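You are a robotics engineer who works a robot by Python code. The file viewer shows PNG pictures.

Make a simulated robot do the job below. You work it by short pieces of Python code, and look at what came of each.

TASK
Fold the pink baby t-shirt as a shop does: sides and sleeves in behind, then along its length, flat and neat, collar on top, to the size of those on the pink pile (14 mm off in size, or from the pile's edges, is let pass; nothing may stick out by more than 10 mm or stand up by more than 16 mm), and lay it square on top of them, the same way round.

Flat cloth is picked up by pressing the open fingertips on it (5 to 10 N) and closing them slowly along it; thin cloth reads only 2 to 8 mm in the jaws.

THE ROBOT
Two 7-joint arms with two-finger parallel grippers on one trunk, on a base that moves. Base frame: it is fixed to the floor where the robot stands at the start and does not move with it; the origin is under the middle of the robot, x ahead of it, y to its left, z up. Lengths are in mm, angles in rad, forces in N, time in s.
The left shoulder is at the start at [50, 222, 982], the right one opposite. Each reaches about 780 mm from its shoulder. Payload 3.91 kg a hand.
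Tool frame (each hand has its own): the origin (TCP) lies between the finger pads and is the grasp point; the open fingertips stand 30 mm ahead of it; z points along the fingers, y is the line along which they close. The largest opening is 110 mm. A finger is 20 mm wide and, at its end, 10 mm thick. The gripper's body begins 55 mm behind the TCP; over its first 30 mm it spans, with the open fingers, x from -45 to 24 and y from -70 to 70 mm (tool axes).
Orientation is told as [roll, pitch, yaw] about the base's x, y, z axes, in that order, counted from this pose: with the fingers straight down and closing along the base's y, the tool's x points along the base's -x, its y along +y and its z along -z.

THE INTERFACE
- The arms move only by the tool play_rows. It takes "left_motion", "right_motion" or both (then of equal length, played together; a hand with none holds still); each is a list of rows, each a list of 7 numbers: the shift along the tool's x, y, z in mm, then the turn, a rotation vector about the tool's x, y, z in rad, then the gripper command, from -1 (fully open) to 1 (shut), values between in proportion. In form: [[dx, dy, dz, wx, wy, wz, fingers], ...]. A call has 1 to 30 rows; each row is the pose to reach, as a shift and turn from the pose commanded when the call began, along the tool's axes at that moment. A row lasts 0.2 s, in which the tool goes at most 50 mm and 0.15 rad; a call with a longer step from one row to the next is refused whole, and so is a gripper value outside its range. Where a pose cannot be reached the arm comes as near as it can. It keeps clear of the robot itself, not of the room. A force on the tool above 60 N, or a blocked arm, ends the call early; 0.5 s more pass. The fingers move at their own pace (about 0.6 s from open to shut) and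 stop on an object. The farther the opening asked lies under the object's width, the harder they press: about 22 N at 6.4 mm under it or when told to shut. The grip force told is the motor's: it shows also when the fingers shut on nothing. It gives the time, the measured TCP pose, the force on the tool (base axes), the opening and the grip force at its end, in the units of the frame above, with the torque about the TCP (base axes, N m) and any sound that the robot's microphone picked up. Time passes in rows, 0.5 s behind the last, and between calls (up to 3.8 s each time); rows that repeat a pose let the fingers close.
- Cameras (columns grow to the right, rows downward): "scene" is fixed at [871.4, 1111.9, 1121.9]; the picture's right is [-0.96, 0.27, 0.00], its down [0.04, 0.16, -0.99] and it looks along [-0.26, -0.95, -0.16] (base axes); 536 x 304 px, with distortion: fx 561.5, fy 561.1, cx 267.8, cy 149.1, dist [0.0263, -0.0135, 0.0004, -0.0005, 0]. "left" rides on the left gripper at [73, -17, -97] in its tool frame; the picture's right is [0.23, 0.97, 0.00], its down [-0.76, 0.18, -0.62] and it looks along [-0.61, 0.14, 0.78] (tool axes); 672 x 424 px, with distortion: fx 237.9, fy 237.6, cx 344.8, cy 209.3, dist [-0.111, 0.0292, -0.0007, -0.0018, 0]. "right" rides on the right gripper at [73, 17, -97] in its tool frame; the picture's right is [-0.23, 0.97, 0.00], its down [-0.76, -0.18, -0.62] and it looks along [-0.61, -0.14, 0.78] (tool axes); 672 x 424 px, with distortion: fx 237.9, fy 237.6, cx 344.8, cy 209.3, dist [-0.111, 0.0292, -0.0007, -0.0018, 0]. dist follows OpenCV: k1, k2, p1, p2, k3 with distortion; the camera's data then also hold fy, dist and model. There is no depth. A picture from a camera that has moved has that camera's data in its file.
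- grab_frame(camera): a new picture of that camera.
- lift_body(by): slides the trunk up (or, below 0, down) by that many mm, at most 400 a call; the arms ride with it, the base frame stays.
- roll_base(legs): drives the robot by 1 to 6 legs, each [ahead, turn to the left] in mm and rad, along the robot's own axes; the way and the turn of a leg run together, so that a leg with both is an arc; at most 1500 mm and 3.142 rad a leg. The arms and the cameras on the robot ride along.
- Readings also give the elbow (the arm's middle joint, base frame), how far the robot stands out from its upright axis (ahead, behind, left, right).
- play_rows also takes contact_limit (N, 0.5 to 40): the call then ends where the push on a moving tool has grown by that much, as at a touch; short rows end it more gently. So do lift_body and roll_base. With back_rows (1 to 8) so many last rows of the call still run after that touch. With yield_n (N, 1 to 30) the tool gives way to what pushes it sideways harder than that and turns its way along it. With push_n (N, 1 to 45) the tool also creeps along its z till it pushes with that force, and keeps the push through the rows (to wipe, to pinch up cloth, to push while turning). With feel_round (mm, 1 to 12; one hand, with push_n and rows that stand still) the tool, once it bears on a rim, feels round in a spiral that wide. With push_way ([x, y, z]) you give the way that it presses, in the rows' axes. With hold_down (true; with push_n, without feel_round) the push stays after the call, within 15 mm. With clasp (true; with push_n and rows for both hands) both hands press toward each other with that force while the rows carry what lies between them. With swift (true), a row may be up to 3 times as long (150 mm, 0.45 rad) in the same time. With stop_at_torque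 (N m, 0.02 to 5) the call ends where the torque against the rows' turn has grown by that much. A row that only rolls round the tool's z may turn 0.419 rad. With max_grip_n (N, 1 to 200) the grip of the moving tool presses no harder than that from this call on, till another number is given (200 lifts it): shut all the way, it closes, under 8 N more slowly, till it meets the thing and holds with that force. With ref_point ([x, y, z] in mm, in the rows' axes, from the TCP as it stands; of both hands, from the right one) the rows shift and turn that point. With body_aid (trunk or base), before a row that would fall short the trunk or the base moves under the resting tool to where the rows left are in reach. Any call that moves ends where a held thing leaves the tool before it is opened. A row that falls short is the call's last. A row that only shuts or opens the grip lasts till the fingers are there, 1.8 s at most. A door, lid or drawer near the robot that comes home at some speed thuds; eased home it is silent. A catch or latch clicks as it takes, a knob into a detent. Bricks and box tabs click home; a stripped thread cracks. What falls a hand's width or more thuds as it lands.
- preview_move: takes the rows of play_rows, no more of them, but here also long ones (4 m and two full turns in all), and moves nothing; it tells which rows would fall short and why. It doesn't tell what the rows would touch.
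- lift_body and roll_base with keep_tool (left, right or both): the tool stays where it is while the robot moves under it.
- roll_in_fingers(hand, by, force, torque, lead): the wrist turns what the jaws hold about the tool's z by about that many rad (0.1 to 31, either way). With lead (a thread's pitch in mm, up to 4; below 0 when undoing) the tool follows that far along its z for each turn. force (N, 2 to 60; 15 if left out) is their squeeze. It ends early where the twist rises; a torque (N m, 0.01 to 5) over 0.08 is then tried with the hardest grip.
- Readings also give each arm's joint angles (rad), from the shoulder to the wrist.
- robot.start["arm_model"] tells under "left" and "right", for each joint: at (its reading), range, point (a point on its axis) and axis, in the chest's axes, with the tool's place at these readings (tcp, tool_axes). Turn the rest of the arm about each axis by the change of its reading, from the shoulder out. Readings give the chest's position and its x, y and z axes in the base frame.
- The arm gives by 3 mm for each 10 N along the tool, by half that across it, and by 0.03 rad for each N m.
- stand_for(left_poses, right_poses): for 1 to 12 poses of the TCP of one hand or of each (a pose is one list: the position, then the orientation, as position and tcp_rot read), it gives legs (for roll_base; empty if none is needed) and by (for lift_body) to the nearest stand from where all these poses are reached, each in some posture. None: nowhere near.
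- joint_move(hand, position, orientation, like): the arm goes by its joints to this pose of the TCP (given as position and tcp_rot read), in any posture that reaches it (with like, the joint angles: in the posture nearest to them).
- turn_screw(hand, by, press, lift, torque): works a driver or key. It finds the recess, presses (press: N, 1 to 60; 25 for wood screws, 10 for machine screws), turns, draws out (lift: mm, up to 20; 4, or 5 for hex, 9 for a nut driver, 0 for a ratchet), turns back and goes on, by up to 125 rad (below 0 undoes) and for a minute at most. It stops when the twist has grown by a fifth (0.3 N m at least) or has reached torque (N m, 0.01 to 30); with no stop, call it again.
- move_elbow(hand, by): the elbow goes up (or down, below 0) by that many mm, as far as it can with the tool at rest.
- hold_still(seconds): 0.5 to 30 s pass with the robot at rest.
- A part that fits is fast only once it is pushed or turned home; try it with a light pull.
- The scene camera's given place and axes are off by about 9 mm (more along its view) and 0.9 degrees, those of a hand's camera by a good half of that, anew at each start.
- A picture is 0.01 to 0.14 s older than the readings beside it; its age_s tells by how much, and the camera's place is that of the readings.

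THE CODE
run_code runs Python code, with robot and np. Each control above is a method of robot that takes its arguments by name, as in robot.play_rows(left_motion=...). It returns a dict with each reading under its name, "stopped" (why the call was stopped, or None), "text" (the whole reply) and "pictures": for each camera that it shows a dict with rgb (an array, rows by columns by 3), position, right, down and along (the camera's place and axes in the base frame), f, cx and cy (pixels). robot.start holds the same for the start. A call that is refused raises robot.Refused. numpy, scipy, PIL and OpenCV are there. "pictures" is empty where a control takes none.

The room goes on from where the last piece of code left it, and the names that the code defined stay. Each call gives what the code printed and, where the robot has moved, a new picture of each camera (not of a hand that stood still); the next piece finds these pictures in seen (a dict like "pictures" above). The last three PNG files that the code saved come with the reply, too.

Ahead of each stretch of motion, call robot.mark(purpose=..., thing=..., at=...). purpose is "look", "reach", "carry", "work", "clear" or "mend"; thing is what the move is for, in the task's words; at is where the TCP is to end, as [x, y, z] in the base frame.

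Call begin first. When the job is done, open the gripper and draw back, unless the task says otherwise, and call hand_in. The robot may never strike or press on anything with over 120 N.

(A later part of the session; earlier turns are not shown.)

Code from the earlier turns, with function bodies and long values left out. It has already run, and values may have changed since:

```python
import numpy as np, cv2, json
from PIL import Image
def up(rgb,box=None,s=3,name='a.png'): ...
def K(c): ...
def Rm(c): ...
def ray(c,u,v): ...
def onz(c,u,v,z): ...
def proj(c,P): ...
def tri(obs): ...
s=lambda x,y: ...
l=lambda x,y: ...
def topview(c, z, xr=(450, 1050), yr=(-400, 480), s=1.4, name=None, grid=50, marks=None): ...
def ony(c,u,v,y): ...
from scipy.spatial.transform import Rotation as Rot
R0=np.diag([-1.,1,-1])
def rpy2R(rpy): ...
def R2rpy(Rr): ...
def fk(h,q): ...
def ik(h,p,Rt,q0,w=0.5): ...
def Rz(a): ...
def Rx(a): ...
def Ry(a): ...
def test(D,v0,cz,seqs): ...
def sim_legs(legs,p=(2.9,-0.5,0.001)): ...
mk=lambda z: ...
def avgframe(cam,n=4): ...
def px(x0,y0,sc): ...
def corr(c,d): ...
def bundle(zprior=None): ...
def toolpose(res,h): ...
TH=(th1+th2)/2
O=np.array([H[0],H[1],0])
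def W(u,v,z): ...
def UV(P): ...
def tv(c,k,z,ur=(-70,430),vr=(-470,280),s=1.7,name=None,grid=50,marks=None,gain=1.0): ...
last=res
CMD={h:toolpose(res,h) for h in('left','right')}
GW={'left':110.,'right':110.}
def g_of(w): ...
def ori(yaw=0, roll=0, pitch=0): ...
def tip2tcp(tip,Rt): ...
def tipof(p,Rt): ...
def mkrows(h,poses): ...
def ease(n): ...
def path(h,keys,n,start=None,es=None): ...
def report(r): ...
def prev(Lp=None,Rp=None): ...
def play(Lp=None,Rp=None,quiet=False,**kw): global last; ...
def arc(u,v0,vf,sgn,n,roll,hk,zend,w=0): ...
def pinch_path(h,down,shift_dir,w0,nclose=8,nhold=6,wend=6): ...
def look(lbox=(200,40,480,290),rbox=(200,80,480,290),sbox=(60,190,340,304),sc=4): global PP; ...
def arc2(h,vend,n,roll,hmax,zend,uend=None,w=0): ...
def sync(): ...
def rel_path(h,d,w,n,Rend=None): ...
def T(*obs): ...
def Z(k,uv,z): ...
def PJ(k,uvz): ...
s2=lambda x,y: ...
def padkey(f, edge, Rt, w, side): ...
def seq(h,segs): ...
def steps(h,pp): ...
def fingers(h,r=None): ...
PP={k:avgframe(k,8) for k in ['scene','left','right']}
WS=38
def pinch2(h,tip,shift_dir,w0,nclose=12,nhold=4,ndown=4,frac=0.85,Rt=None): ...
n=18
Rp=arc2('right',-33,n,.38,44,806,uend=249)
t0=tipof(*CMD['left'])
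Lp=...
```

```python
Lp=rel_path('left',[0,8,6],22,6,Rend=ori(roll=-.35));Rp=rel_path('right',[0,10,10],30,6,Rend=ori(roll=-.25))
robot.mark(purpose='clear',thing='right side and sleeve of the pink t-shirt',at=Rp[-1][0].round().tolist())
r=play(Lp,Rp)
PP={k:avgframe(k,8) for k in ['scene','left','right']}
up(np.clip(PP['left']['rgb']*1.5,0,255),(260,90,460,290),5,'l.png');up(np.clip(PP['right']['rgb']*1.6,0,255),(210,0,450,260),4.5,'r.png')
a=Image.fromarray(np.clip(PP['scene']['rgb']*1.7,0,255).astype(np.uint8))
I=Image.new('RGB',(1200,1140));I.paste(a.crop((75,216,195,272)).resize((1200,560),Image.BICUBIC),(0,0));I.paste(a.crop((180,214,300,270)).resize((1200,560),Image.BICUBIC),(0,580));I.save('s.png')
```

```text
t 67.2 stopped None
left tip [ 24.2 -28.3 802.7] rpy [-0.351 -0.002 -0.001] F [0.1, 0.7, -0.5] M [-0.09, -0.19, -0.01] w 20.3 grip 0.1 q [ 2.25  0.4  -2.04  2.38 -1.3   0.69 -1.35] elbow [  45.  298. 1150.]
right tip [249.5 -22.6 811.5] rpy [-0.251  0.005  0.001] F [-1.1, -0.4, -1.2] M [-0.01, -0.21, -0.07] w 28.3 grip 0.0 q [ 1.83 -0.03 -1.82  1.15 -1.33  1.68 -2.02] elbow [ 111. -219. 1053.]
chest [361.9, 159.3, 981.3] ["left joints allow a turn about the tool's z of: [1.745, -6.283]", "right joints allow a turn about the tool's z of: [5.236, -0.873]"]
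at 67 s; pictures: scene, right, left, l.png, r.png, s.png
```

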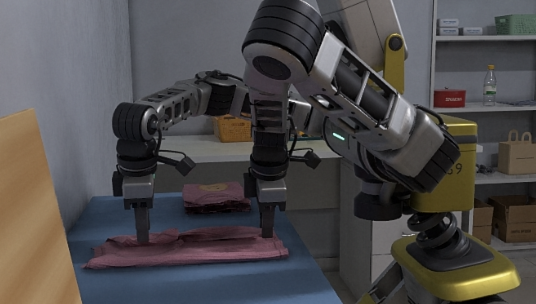

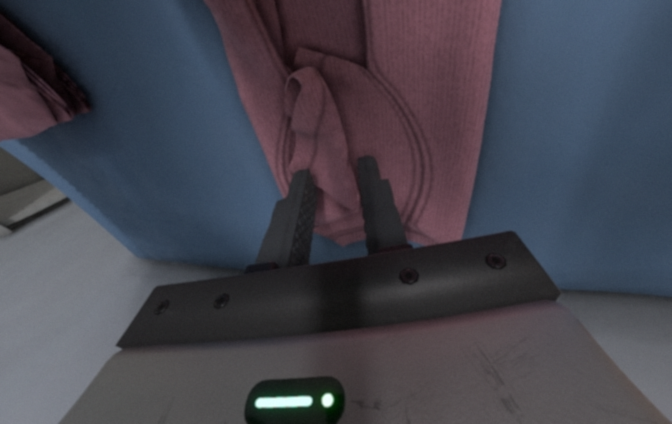

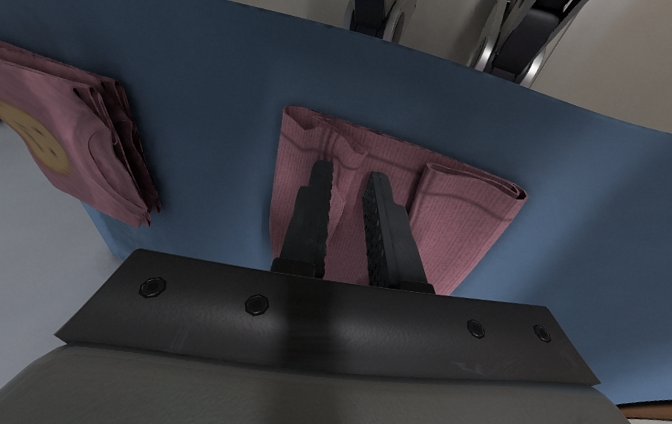

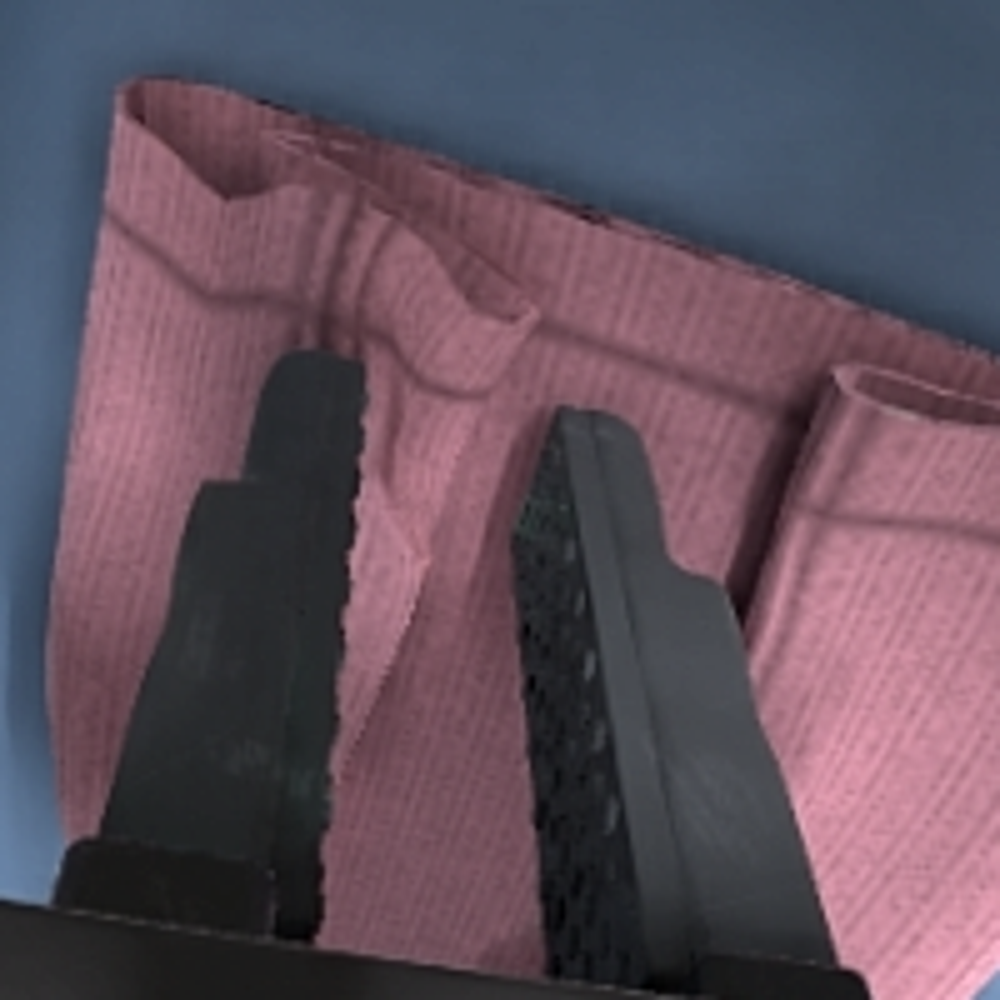

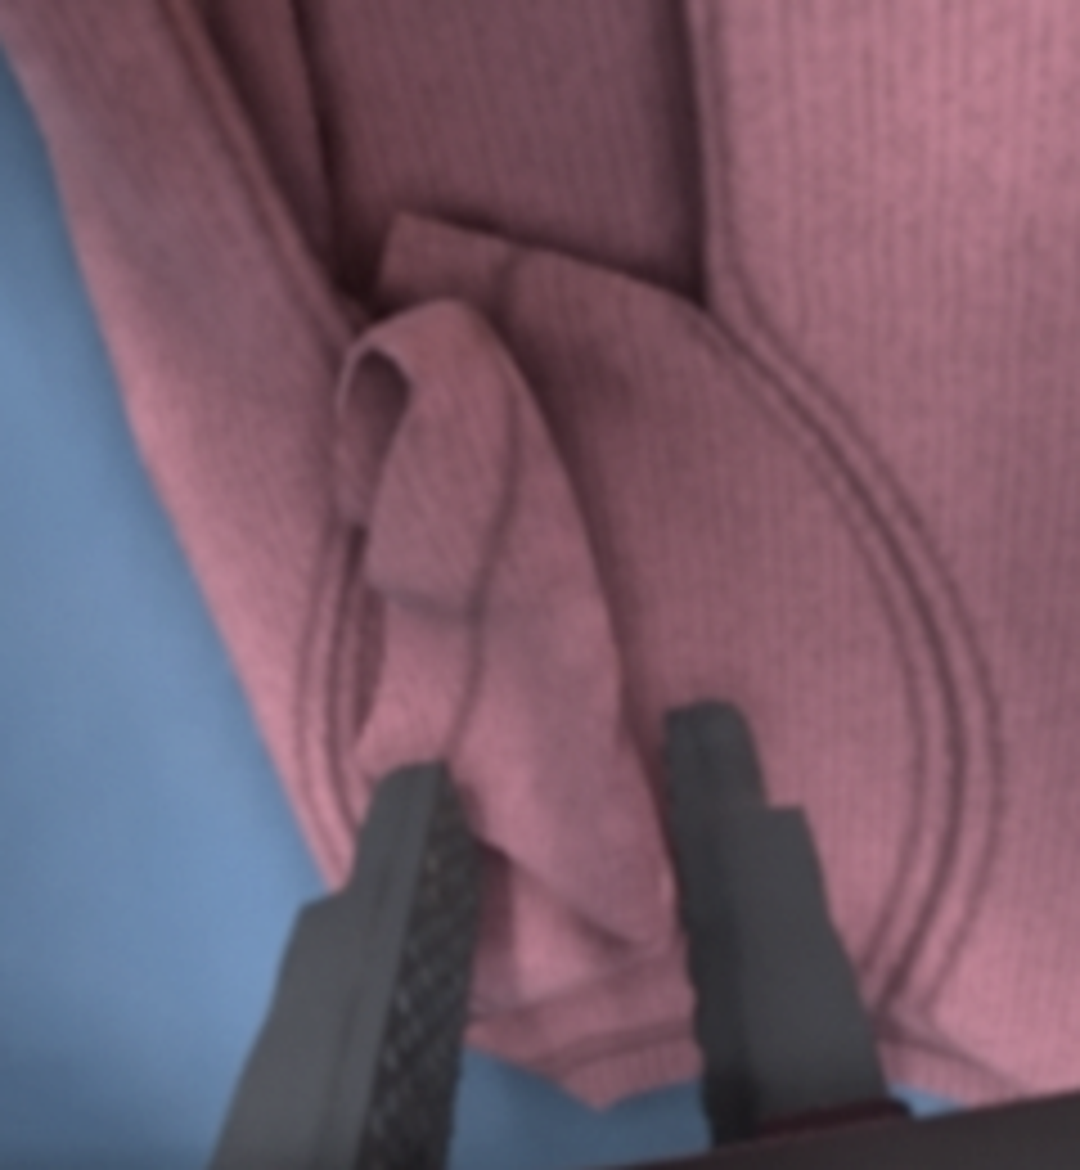

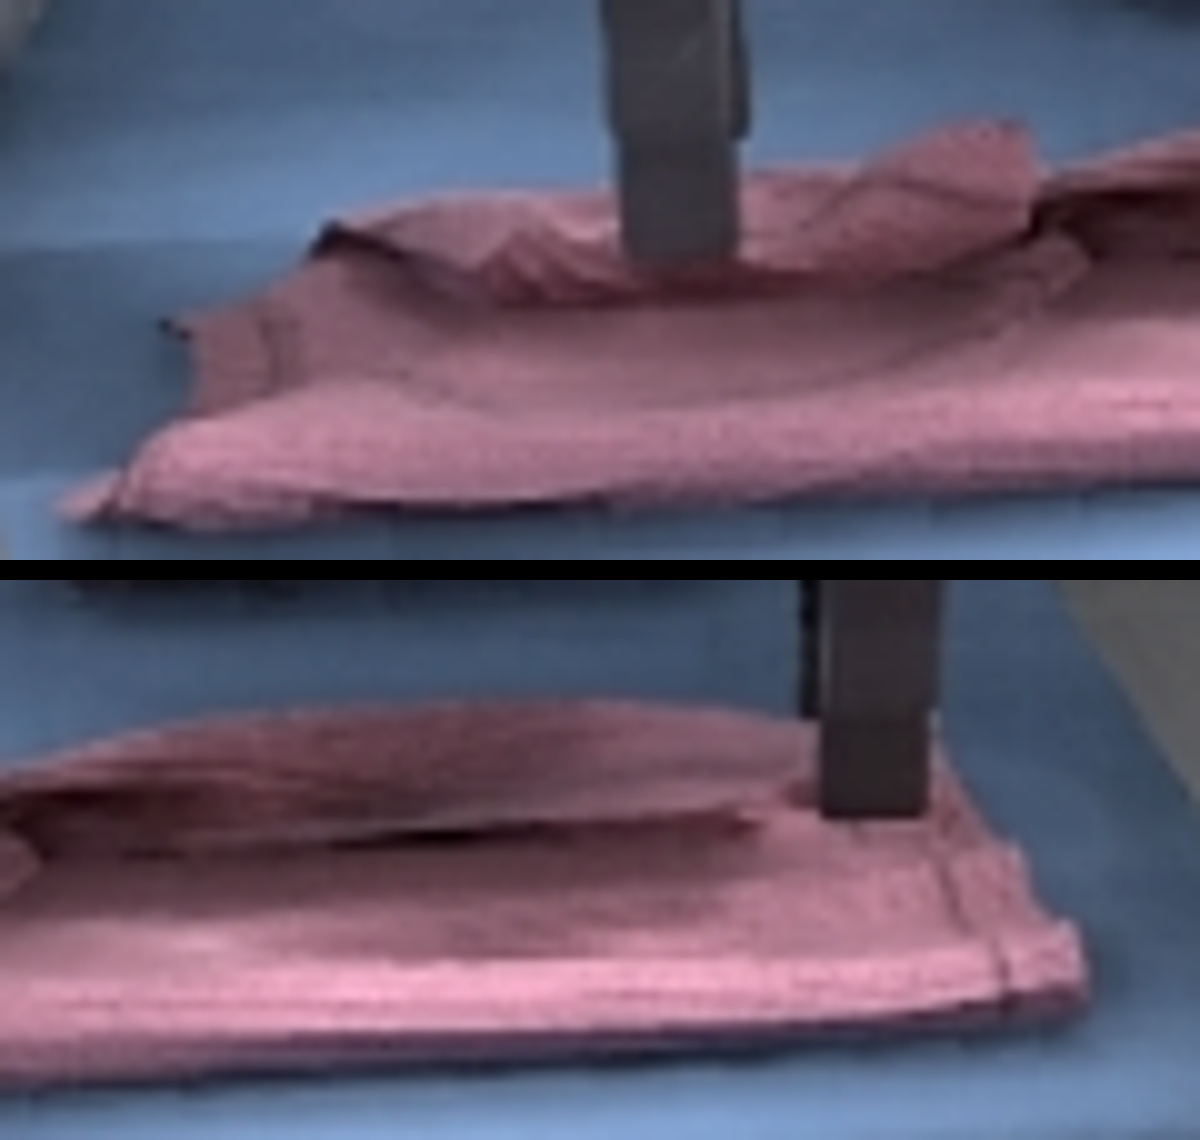

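```python
a=px(260,90,5);b=px(210,0,4.5);s1=px(75,216,10);s2=lambda x,y:px(180,214,10)(x,y-580)
print('cuff low top',T(('right',b(372,345)),('scene',s1(1005,125))),T(('right',b(445,300)),('scene',s1(1030,215))))
print('crest top edge',T(('right',b(640,945)),('scene',s1(505,240))))
print('colR',T(('right',b(600,1107)),('scene',s1(165,325))))
print('left cuff',T(('right',b(400,212)),('scene',s1(1060,238))))
print('hem fold R',T(('left',a(118,95)),('scene',s2(935,718))))
print('hem L flap',T(('left',a(836,370)),('scene',s2(1017,848))))
for z in (790,795,800,805,810):
    print(z,'tail edge',Z('right',b(357,755),z),Z('right',b(366,585),z),'crest',Z('right',b(618,670),z),'fold',Z('right',b(335,880),z),Z('right',b(135,430),z),Z('right',b(45,135),z))
    print('      balloon L',Z('left',a(48,660),z),'scene top',Z('scene',s2(550,700),z),Z('scene',s2(200,720),z),'sleeve top',Z('scene',s1(800,175),z))
tv(PP['right'],'right',792,ur=(100,380),vr=(-140,120),s=3.5,grid=25,name='r.png',gain=1.6)
```

```text
cuff low top (array([192.1, -28.4, 815.7]), [[1.0, 3.9], [1.0, 0.0]]) (array([189.5, -25.9, 799.1]), [[0.2, 0.7], [0.2, 0.0]])
crest top edge (array([284. , -22.2, 802. ]), [[0.0, -0.4], [-0.1, -0.1]])
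colR (array([348.9, -50.1, 780.7]), [[-0.0, 0.1], [0.0, 0.0]])
left cuff (array([182.1, -30.9, 792.7]), [[1.6, 5.3], [1.4, -0.1]])
hem fold R (array([  2.2, -82.2, 788.6]), [[-0.2, 0.4], [0.1, 0.1]])
hem L flap (array([  1.7,   8.8, 791.7]), [[0.4, -0.5], [-0.2, -0.1]])
790 tail edge [251.9 -67.1 790. ] [224.  -54.2 790. ] crest [242.  -19.2 790. ] fold [277.1 -82.3 790. ] [196.  -81.5 790. ] [160.2 -75.7 790. ]
      balloon L [ 97.3 -86.5 790. ] scene top [  77.5 -105.9  790. ] [ 147.7 -106.7  790. ] sleeve top [235.2 -88.5 790. ]
795 tail edge [249.2 -63.7 795. ] [222.3 -51.2 795. ] crest [239.7 -17.5 795. ] fold [273.6 -78.3 795. ] [195.3 -77.5 795. ] [160.8 -71.9 795. ]
      balloon L [ 91.8 -83.3 795. ] scene top [ 78.8 -89.6 795. ] [147.9 -90.3 795. ] sleeve top [234.1 -72.5 795. ]
800 tail edge [246.6 -60.2 800. ] [220.7 -48.2 800. ] crest [237.4 -15.8 800. ] fold [270.  -74.3 800. ] [194.7 -73.6 800. ] [161.5 -68.2 800. ]
      balloon L [ 86.2 -80.1 800. ] scene top [ 80.1 -73.2 800. ] [148.2 -74.  800. ] sleeve top [233.1 -56.4 800. ]
805 tail edge [243.9 -56.8 805. ] [219.  -45.3 805. ] crest [235.1 -14.1 805. ] fold [266.5 -70.3 805. ] [194.1 -69.6 805. ] [162.1 -64.4 805. ]
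      balloon L [ 80.6 -76.9 805. ] scene top [ 81.4 -56.9 805. ] [148.4 -57.7 805. ] sleeve top [232.  -40.3 805. ]
810 tail edge [241.3 -53.4 810. ] [217.4 -42.3 810. ] crest [232.8 -12.4 810. ] fold [262.9 -66.4 810. ] [193.4 -65.7 810. ] [162.8 -60.7 810. ]
      balloon L [ 75.1 -73.7 810. ] scene top [ 82.7 -40.6 810. ] [148.7 -41.3 810. ] sleeve top [231.  -24.2 810. ]
at 67 s; pictures: r.png
```

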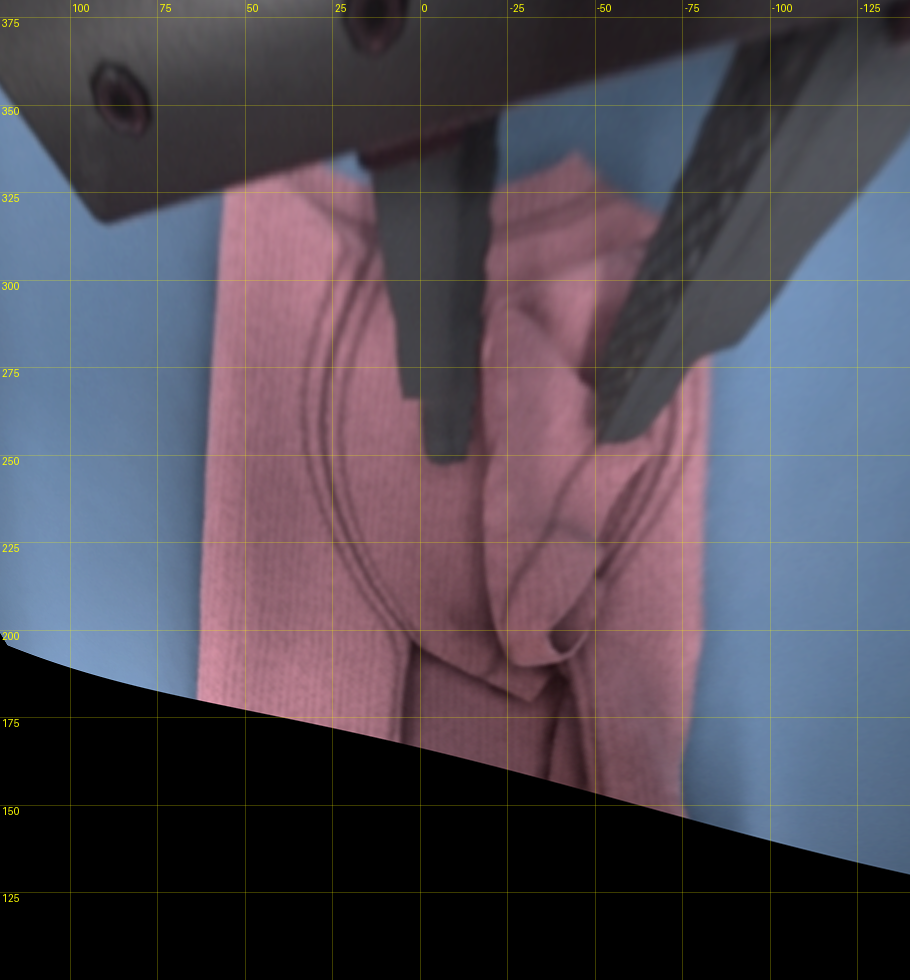

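```python
def chest(r=None,turn=0):
    r=r or last;A=np.array(r['chest axes'],float);return np.array(r['chest position'],float),Rz(turn)@Rz(r['robot x, y, heading'][2])
def ikw(h,tip,Rt,q0,turn=0,dz=0,w=.5):
    c,A=chest(turn=turn);c=c+[0,0,dz];p=tip2tcp(tip,Rt)
    q,e=ik(h,A.T@(p-c),A.T@Rt,np.array(q0,float),w)
    return q,e,UV(A@fk(h,q)[2][3]+c)
qL=np.array([2.25,.4,-2.04,2.3,-1.3,.9,2.6]);qR=np.array([1.9,.3,-1.8,2.2,-1.4,1.1,.2])
for tip,pt in[((28,52,786),0),((110,52,890),0),((298,52,805),0),((298,52,805),.3),((365,52,805),-.45),((175,52,790),0),((175,52,790),-.3)]:
    qL,e,el=ikw('left',tip,ori(-np.pi/2,-.12,pt),qL);print('L',tip,pt,round(e,1),qL.round(2),el.round(0))
    tip=(tip[0],-68,tip[2]);qR,e,el=ikw('right',tip,ori(-np.pi/2,.12,pt),qR);print('R',tip,pt,round(e,1),qR.round(2),el.round(0))
for turn in(-.6,-.9):
    q1,q2=qL,qR
    for v,z,tl in[(-245,1000,0),(-330,930,-.0),(-395,835,.6)]:
        q1,e,el=ikw('left',(167,v,z),Rz(TH)@Rx(tl)@Ry(.12)@Rz(np.pi)@R0,q1,turn);print(turn,'L',v,round(e,1),q1.round(2),el.round(0))
        q2,e,el=ikw('right',(47,v,z),Rz(TH)@Rx(tl)@Ry(-.12)@Rz(np.pi)@R0,q2,turn);print(turn,'R',v,round(e,1),q2.round(2),el.round(0))
# self-clearance test by preview
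def pz(tip,Rt,w): return (tip2tcp(tip,Rt),Rt,w)
for tl in(0.06,.12,.2):
    Lp=[pz((30,60,850),ori(1.2),36),pz((40,130,850),ori(2.4),36),pz((40,130,850),ori(3.6),36),pz((30,110,830),ori(4.71,-tl),36),pz((28,52,786),ori(4.71,-tl),36),pz((110,52,890),ori(4.71,-tl),0),pz((298,52,805),ori(4.71,-tl),0)]
    Rp=[pz((250,-60,850),ori(0),36),pz((220,-100,850),ori(-.7),36),pz((130,-100,850),ori(-1.57),36),pz((30,-68,830),ori(-1.57,tl),36),pz((28,-68,786),ori(-1.57,tl),36),pz((110,-68,890),ori(-1.57,tl),0),pz((298,-68,805),ori(-1.57,tl),0)]
    print(tl);prev(Lp,Rp)
```

```text
L (28, 52, 786) 0 0.0 [ 2.6   0.26 -2.41  2.44 -0.93  0.56  2.97] [ -15.  263. 1222.]
R (28, -68, 786) 0 0.0 [ 1.98  0.48 -1.83  2.37 -1.39  1.16  0.25] [  74. -368. 1084.]
L (110, 52, 890) 0 0.0 [ 2.61  0.44 -2.27  2.05 -0.69  1.05  2.63] [ -27.  311. 1212.]
R (110, -68, 890) 0 0.0 [ 2.06  0.53 -1.65  2.   -1.1   1.43 -0.12] [  59. -378. 1106.]
L (298, 52, 805) 0 0.0 [ 2.09  0.22 -2.33  1.28 -0.76  1.12  2.26] [  83.  248. 1115.]
R (298, -68, 805) 0 0.0 [ 1.79  0.28 -1.79  1.23 -1.25  1.4  -0.66] [ 108. -311. 1040.]
L (298, 52, 805) 0.3 0.0 [ 1.88  0.08 -2.26  0.79 -0.62  1.57  2.05] [ 109.  206. 1060.]
R (298, -68, 805) 0.3 0.0 [ 1.69  0.07 -1.74  0.71 -1.1   1.73 -0.94] [ 119. -247. 1013.]
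L (365, 52, 805) -0.45 0.0 [ 2.19  0.17 -2.49  1.45 -1.1   0.64  2.58] [  72.  236. 1139.]
R (365, -68, 805) -0.45 0.0 [ 1.74  0.34 -1.76  1.4  -1.75  1.16 -0.42] [ 106. -328. 1026.]
L (175, 52, 790) 0 0.0 [ 2.31  0.33 -2.39  1.9  -0.87  0.86  2.58] [  42.  282. 1164.]
R (175, -68, 790) 0 0.0 [ 1.77  0.49 -1.71  1.85 -1.39  1.36 -0.24] [  89. -369. 1032.]
L (175, 52, 790) -0.3 5.4 [ 2.51  0.2  -2.54  2.13 -1.18  0.51  2.97] [   8.  246. 1209.]
R (175, -68, 790) -0.3 0.0 [ 1.8   0.52 -1.75  2.1  -1.74  1.31  0.06] [  84. -378. 1039.]
-0.6 L -245 0.0 [ 2.31  0.19 -1.99  1.16 -0.69  1.69  1.46] [ 144.   36. 1176.]
-0.6 R -245 0.0 [ 2.23  0.39 -1.52  1.74 -1.    1.67  0.81] [-182. -441. 1155.]
-0.6 L -330 0.0 [ 2.1  -0.08 -2.03  0.82 -0.74  1.63  1.4 ] [ 128.  -50. 1124.]
-0.6 R -330 0.0 [ 2.09  0.61 -1.63  1.85 -1.17  1.59  0.65] [-216. -489. 1107.]
-0.6 L -395 91.2 [ 1.68 -0.37 -1.57  0.41 -1.5   1.96  1.41] [  89. -125. 1011.]
-0.6 R -395 0.0 [ 1.67  0.89 -1.6   1.6  -0.92  1.43  0.12] [-267. -530. 1001.]
-0.9 L -245 0.0 [ 2.52  0.58 -2.18  1.51 -0.7   1.63  1.63] [ 193.   42. 1185.]
-0.9 R -245 0.0 [ 2.16  0.06 -1.43  1.48 -1.06  1.68  0.61] [-217. -394. 1149.]
-0.9 L -330 0.0 [ 2.28  0.37 -2.18  1.31 -0.74  1.49  1.59] [ 187.  -42. 1158.]
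-0.9 R -330 0.0 [ 2.    0.23 -1.55  1.56 -1.2   1.59  0.46] [-242. -441. 1105.]
-0.9 L -395 38.1 [ 1.78 -0.24 -2.54  0.32 -0.59  1.98  1.33] [  90. -197. 1026.]
-0.9 R -395 0.0 [ 1.58  0.37 -1.47  1.21 -0.99  1.57  0.01] [-264. -480.  987.]
0.06
left hand would fall short: row 3, 4, 6, 7 (row 3: joint 6, 7 at its end (1 is at the shoulder); short by 2.0 mm and 1.204 rad; the last pose is in reach with the trunk moved by 200.0 mm; with body_aid the robot looks for a place from which the rows are in reach)
0.12
left hand would fall short: row 3, 4, 6, 7 (row 3: joint 6, 7 at its end (1 is at the shoulder); short by 2.0 mm and 1.204 rad; the last pose is in reach with the trunk moved by 200.0 mm; with body_aid the robot looks for a place from which the rows are in reach)
0.2
left hand would fall short: row 3, 4, 6, 7 (row 3: joint 6, 7 at its end (1 is at the shoulder); short by 2.0 mm and 1.204 rad; another posture of the arm reaches the last pose; with body_aid the robot looks for a place from which the rows are in reach)
at 67 s; pictures: scene
```

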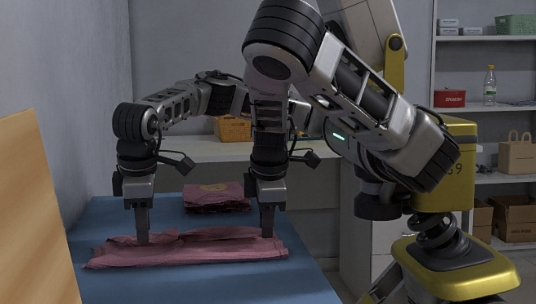

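```python
for tl in(.22,.28,.34,.40):
    Lp=[pz((30,100,830),ori(1.57,-.3),36),pz((30,100,830),ori(1.57,-tl),36),pz((28,56,786),ori(1.57,-tl),36),pz((110,54,890),ori(1.57,-tl),0),pz((298,50,805),ori(1.57,-tl),0)]
    Rp=[pz((240,-100,850),ori(-.7),36),pz((30,-110,830),ori(-1.57,tl),36),pz((28,-72,786),ori(-1.57,tl),36),pz((110,-74,890),ori(-1.57,tl),0),pz((298,-78,805),ori(-1.57,tl),0)]
    print(tl);prev(Lp,Rp)
Rm_=ori(roll=.25)
Rp=seq('right',[([padkey(.65,[224,-62,816],ori(roll=.15),44,-1),padkey(1,[224,-64,799],Rm_,50,-1)],11),([padkey(.35,[232,-22,796],Rm_,50,-1),padkey(.87,[246,40,795],Rm_,50,-1),padkey(1,[248,52,806],Rm_,50,-1)],17)])
Lp=path('left',[(.2,[22,-10,830],ori(.1,-.33),26),(.6,[24,80,845],ori(.9,-.33),34),(1,[26,110,830],ori(np.pi/2,-.33),38)],16)
Lp+=[Lp[-1]]*(len(Rp)-len(Lp))
print([ (UV(p+Rt@np.array([0,-w/2,30]))[1:].round(0).tolist(),float(UV(p+Rt@np.array([0,w/2,30]))[2].round(0))) for p,Rt,w in Rp[:12]])
print(steps('left',Lp),steps('right',Rp));prev(Lp,Rp)
```

```text
0.22
every row is in reach
0.28
every row is in reach
0.34
left hand would fall short: row 3 (row 3: joint 4 at its end (1 is at the shoulder); short by 52.0 mm and 0.0 rad; another posture of the arm reaches the last pose; with body_aid the robot looks for a place from which the rows are in reach)
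0.4
left hand would fall short: row 2, 3 (row 2: joint 4 at its end (1 is at the shoulder); short by 4.0 mm and 0.052 rad; another posture of the arm reaches the last pose; with body_aid the robot looks for a place from which the rows are in reach)
[([-38.0, 815.0], 808.0), ([-42.0, 817.0], 811.0), ([-47.0, 819.0], 814.0), ([-53.0, 819.0], 817.0), ([-57.0, 819.0], 819.0), ([-61.0, 817.0], 821.0), ([-62.0, 815.0], 823.0), ([-63.0, 811.0], 820.0), ([-64.0, 805.0], 816.0), ([-64.0, 801.0], 813.0), ([-64.0, 799.0], 811.0), ([-63.0, 799.0], 811.0)]
(np.float64(24.8), np.float64(0.187)) (np.float64(11.3), np.float64(0.084))
left hand would fall short: row 11, 12, 13, 14, 15, 16, 17, 18, 19, 20, 21, 22, 23, 24, 25, 26, 27, 28 (row 11: joint 4 at its end (1 is at the shoulder); short by 9.0 mm and 0.14 rad; the last pose is in reach with the trunk moved by -50.0 mm; with body_aid the robot looks for a place from which the rows are in reach)
at 67 s; pictures: scene
```

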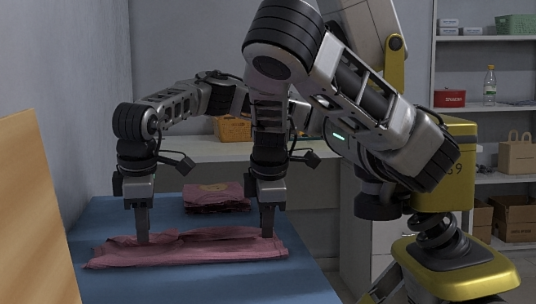

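```python
for tl,half in((0,40),(0,64),(.1,64),(.16,64),(.22,60),(.26,60)):
    Lp=[pz((90,60,850),ori(.8,-.2),36),pz((150,120,850),ori(1.57,-tl),36),pz((150,-8+half,800),ori(1.57,-tl),36)]
    Rp=[pz((240,-100,850),ori(-.7),36),pz((150,-140,850),ori(-1.57,tl),36),pz((150,-8-half,800),ori(-1.57,tl),36)]
    print(tl,half);prev(Lp,Rp)
PP['scene']=avgframe('scene',8)
up(np.clip(PP['scene']['rgb']*1.7,0,255),(95,110,335,250),5,'s.png')
for h in('left','right'):
    p,Rt=toolpose(last,h)
    for t_ in([73,0,-97],[0,0,-55],[0,0,-135],[24,0,-85],[-45,0,-85],[100,0,-110]):
        print(h,t_,((PJ('scene',UV(p+Rt@np.array(t_)))-[95,110]+.5)*5).round(0))
```

```text
0 40
left hand would fall short: row 3 (row 3: the arm would meet the other arm; short by 13.0 mm and 0.0 rad; the last pose is in reach with the trunk moved by -50.0 mm; with body_aid the robot looks for a place from which the rows are in reach)
right hand would fall short: row 3 (row 3: the arm would meet the other arm; short by 20.0 mm and 0.0 rad; another posture of the arm reaches the last pose; with body_aid the robot looks for a place from which the rows are in reach)
0 64
every row is in reach
0.1 64
every row is in reach
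0.16 64
every row is in reach
0.22 60
every row is in reach
0.26 60
every row is in reach
left [73, 0, -97] [1070.  304.]
left [0, 0, -55] [866. 412.]
left [0, 0, -135] [874. 222.]
left [24, 0, -85] [934. 339.]
left [-45, 0, -85] [744. 348.]
left [100, 0, -110] [1146.  270.]
right [73, 0, -97] [435. 294.]
right [0, 0, -55] [231. 412.]
right [0, 0, -135] [213. 205.]
right [24, 0, -85] [294. 332.]
right [-45, 0, -85] [ 91. 342.]
right [100, 0, -110] [511. 257.]
at 67 s; pictures: scene, s.png
```

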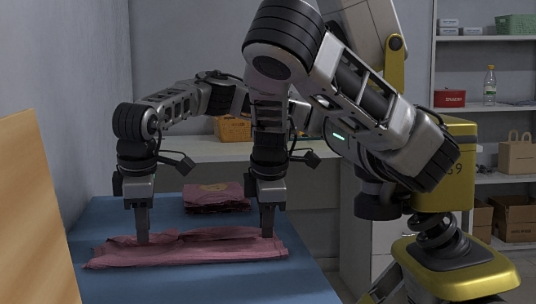

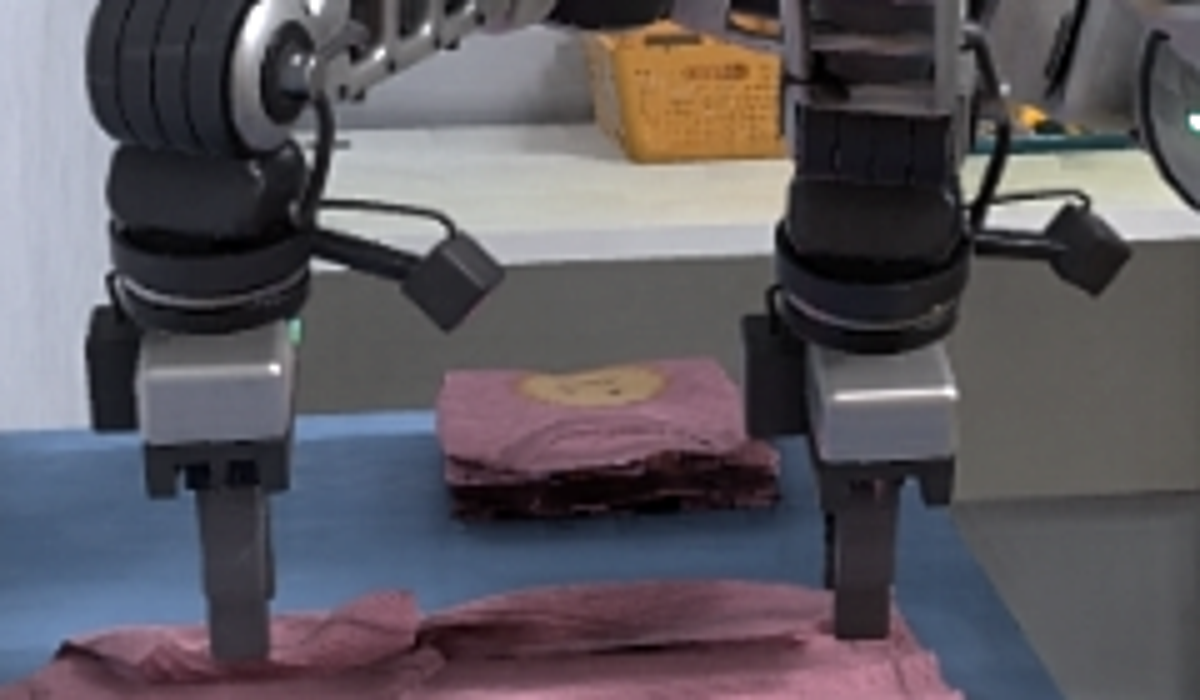

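```python
Rm_=ori(roll=.25)
Rp=seq('right',[([padkey(.65,[224,-62,816],ori(roll=.15),44,-1),padkey(1,[224,-64,799],Rm_,50,-1)],11),([padkey(.35,[232,-22,796],Rm_,50,-1),padkey(.87,[246,40,795],Rm_,50,-1),padkey(1,[248,52,806],Rm_,50,-1)],17)])
Lp=path('left',[(.18,[24,-12,826],ori(.2,-.3),26),(.55,[34,35,840],ori(.85,-.2),34),(1,[40,62,835],ori(np.pi/2,-.12),38)],22)
Lp+=[Lp[-1]]*(len(Rp)-len(Lp))
print(steps('left',Lp),steps('right',Rp));t=robot.preview_move(left_motion=mkrows('left',Lp),right_motion=mkrows('right',Rp))['text'];print(t)
if t.startswith('every row'):
    robot.mark(purpose='work',thing='smooth the folded right sleeve flat',at=Rp[-1][0].round().tolist())
    r=play(Lp,Rp)
    look(lbox=(100,0,560,290),rbox=(50,0,510,290),sc=2.8)
```

```text
(np.float64(9.6), np.float64(0.121)) (np.float64(11.3), np.float64(0.084))
every row is in reach
t 73.4 stopped None
left tip [ 39.7  62.3 835.3] rpy [-0.007  0.117  1.568] F [-0.8, -0.7, -1.5] M [0.02, -0.22, 0.01] w 37.3 grip 0.0 q [ 2.56  0.52 -2.22  2.39 -0.93  0.89 -0.19] elbow [ -21.  332. 1197.]
right tip [247.6  76.3 813.5] rpy [0.253 0.005 0.001] F [0.3, 0.8, 0.4] M [-0.12, 0.17, -0.16] w 50.2 grip 0.1 q [ 1.73  0.03 -1.65  1.2  -1.3   1.33 -1.99] elbow [ 117. -235. 1026.]
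chest [361.9, 159.3, 981.9] ["left joints allow a turn about the tool's z of: [3.142, -3.665]", "right joints allow a turn about the tool's z of: [5.411, -1.047]"]
at 74 s; pictures: scene, right, left, l.png, r.png, s.png
```

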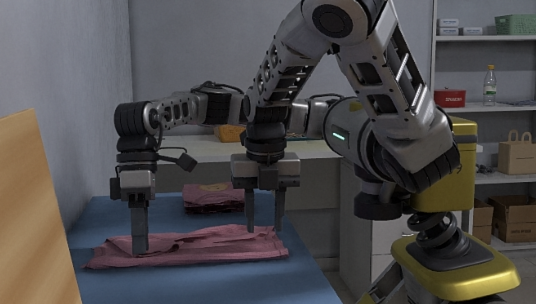

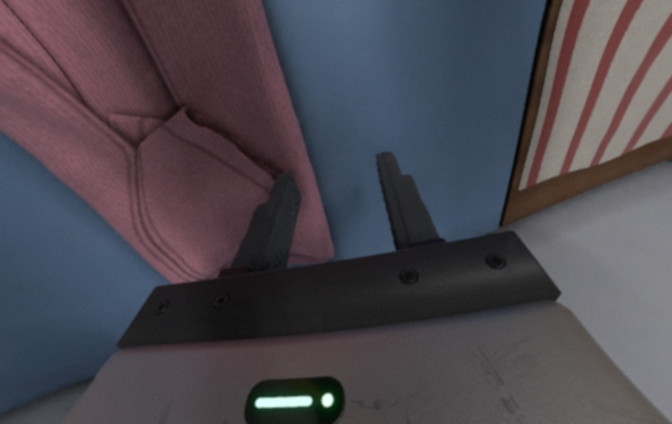

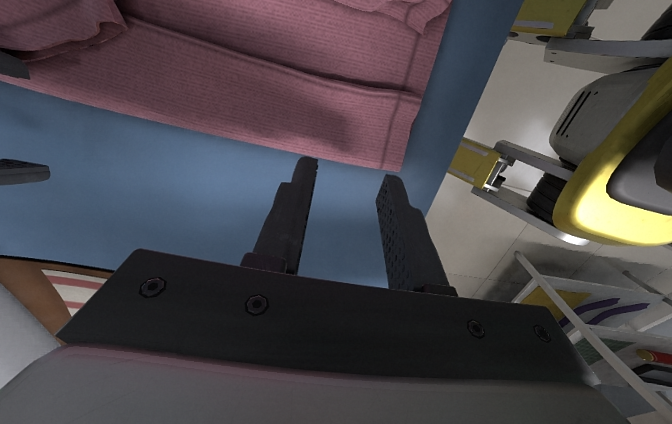

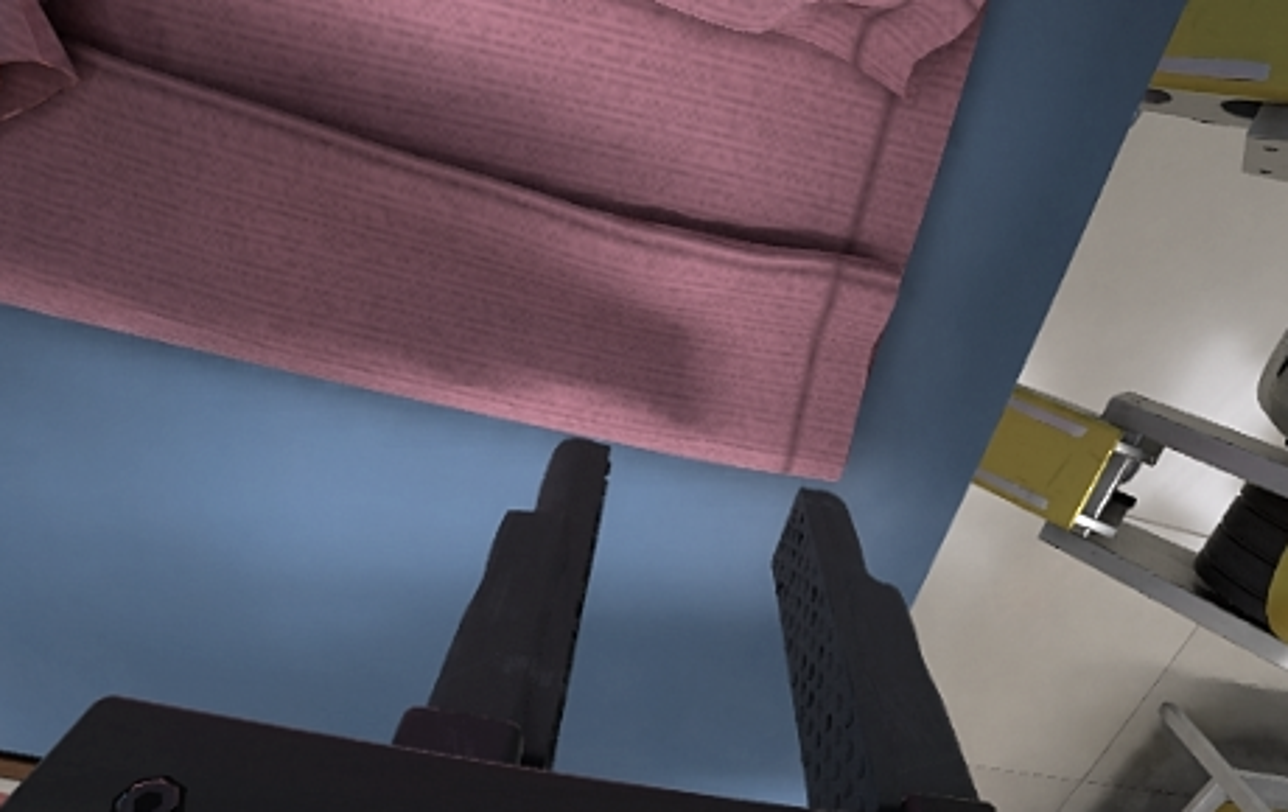

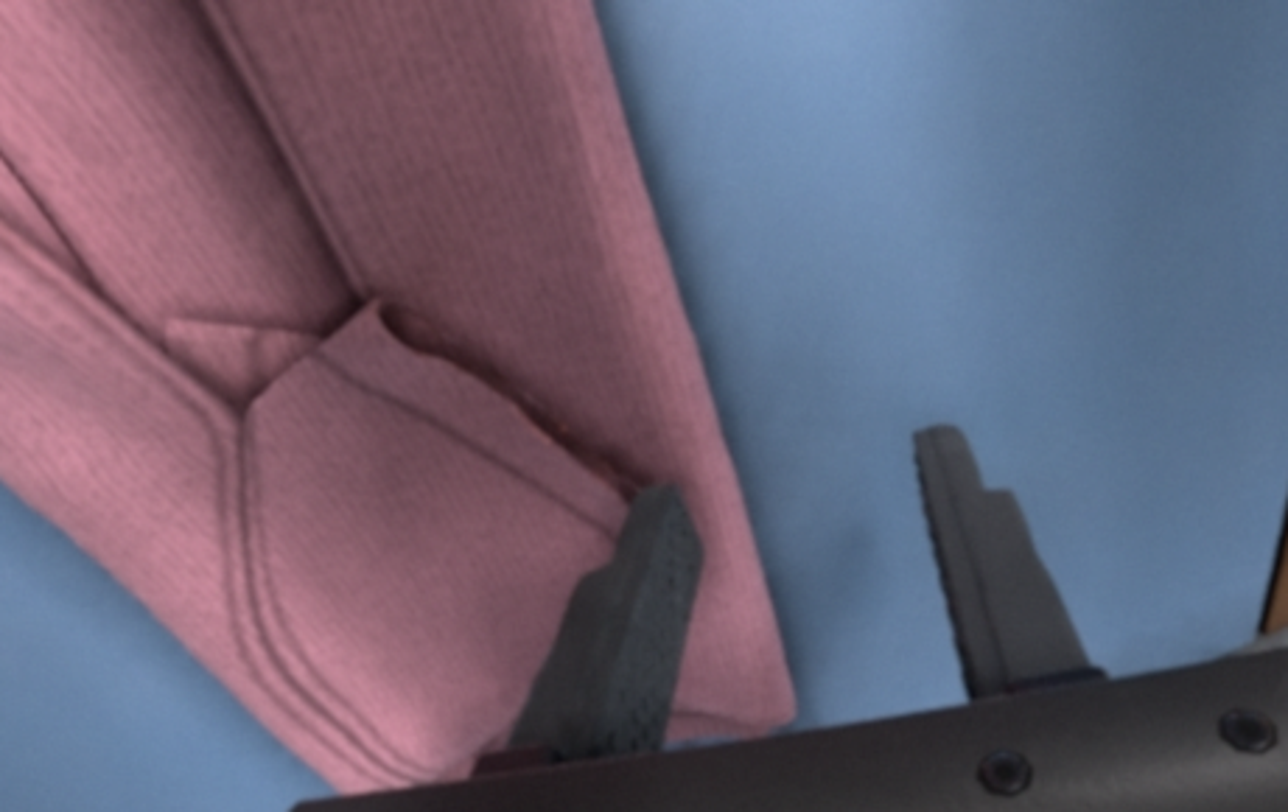

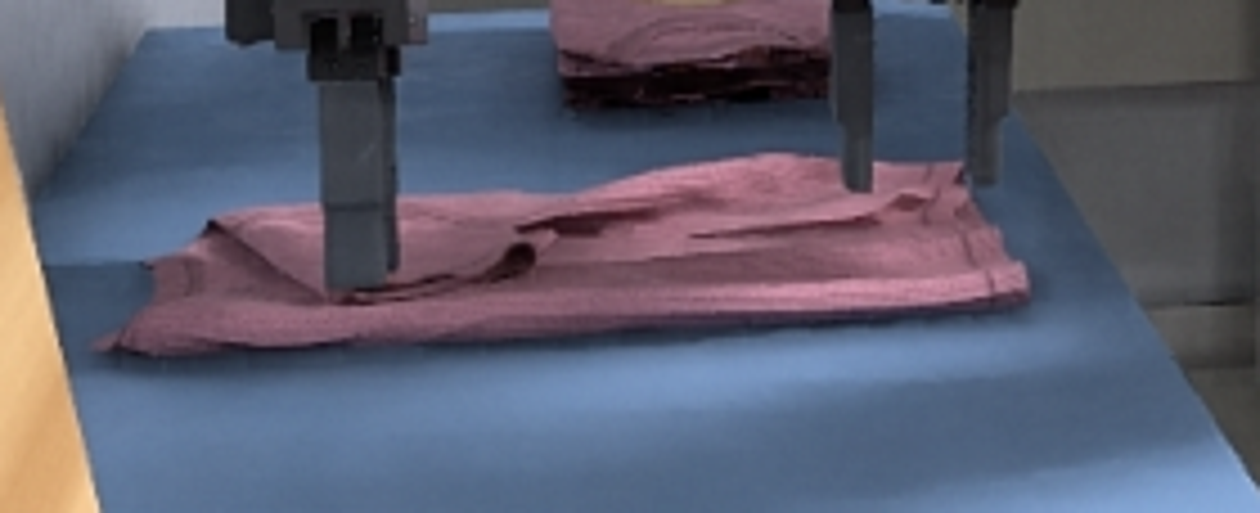

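```python
def boxpts(lo,hi,d=8):
    g=[np.linspace(a,b,max(2,int((b-a)/d)+1)) for a,b in zip(lo,hi)]
    return np.array(np.meshgrid(*g)).reshape(3,-1).T
def handpts(h,w):
    sy=-1 if h=='left' else 1
    Rc=Rot.from_rotvec([0,-.67,0]).as_matrix()
    cam=boxpts((-12,-22,-12),(12,22,12))@Rc.T+[81,sy*19,-105]
    P=[cam,boxpts((35,sy*12-10,-125),(70,sy*12+10,-105)),boxpts((-24,-60,-100),(24,60,-55)),boxpts((-45,-25,-105),(-24,25,-60)),boxpts((-36,-36,-230),(36,36,-100),12)]
    for s_ in(1,-1): P.append(boxpts((-10,min(s_*w/2,s_*(w/2+15)),-55),(10,max(s_*w/2,s_*(w/2+15)),30)))
    return np.vstack(P)
from scipy.spatial import cKDTree
def clear(Lp,Rp):
    n=len(Lp or Rp);Lp=Lp or [CMD['left']+(GW['left'],)]*n;Rp=Rp or [CMD['right']+(GW['right'],)]*n
    dm=[];um=[];zm=[]
    for (p,A,w),(q,B,x) in zip(Lp,Rp):
        a=handpts('left',w)@A.T+p;b=handpts('right',x)@B.T+q
        dm.append(cKDTree(a).query(b)[0].min());ab=(np.r_[a,b]-O)@Rz(TH);um.append(ab[:,0].max());zm.append(ab[:,2].min())
    print('hands gap %.0f (row %d), max u %.0f, min z %.0f'%(min(dm),int(np.argmin(dm))+1,max(um),min(zm)))
def go(Lp,Rp,purpose,thing,**kw):
    clear(Lp,Rp);a={}
    if Lp:a['left_motion']=mkrows('left',Lp)
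    if Rp:a['right_motion']=mkrows('right',Rp)
    t=robot.preview_move(**a)['text']
    if not t.startswith('every row'): print('NOT PLAYED',t);return None
    robot.mark(purpose=purpose,thing=thing,at=(Rp or Lp)[-1][0].round().tolist())
    return play(Lp,Rp,**kw)
Rp=path('right',[(.25,[243,20,842],ori(-.3,.2),50),(.6,[200,-58,845],ori(-.95,.12),48),(1,[122,-64,822],ori(-np.pi/2,.05),46)],19)
print(steps('right',Rp))
r=go(None,Rp,'reach','puffed right flap of the pink t-shirt')
if r:
    look()
    tv(PP['right'],'right',792,ur=(-30,380),vr=(-180,120),s=2.8,grid=25,name='r.png',gain=1.6,marks=fingers('right'))
    up(np.clip(PP['right']['rgb']*1.6,0,255),(0,0,672,300),2,'l.png')
```

```text
(np.float64(23.2), np.float64(0.148))
hands gap 18 (row 19), max u 295, min z 804
t 77.7 stopped None
left tip [ 39.8  62.1 835.3] rpy [-0.007  0.117  1.568] F [-0.3, 0.0, -0.7] M [-0.1, -0.16, -0.01] w 37.3 grip 0.0 q [ 2.56  0.52 -2.22  2.39 -0.93  0.89 -0.19] elbow [ -21.  332. 1197.]
right tip [121.5 -64.4 822.6] rpy [ 0.     0.054 -1.57 ] F [0.5, -0.5, -0.6] M [0.12, 0.29, -0.03] w 47.4 grip 0.0 q [ 2.06  0.43 -1.87  2.   -1.19  1.27 -0.12] elbow [  71. -353. 1106.]
chest [361.9, 159.3, 981.8] ["right joints allow a turn about the tool's z of: [3.84, -2.967]"]
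at 78 s; pictures: scene, right, s.png, r.png, l.png
```

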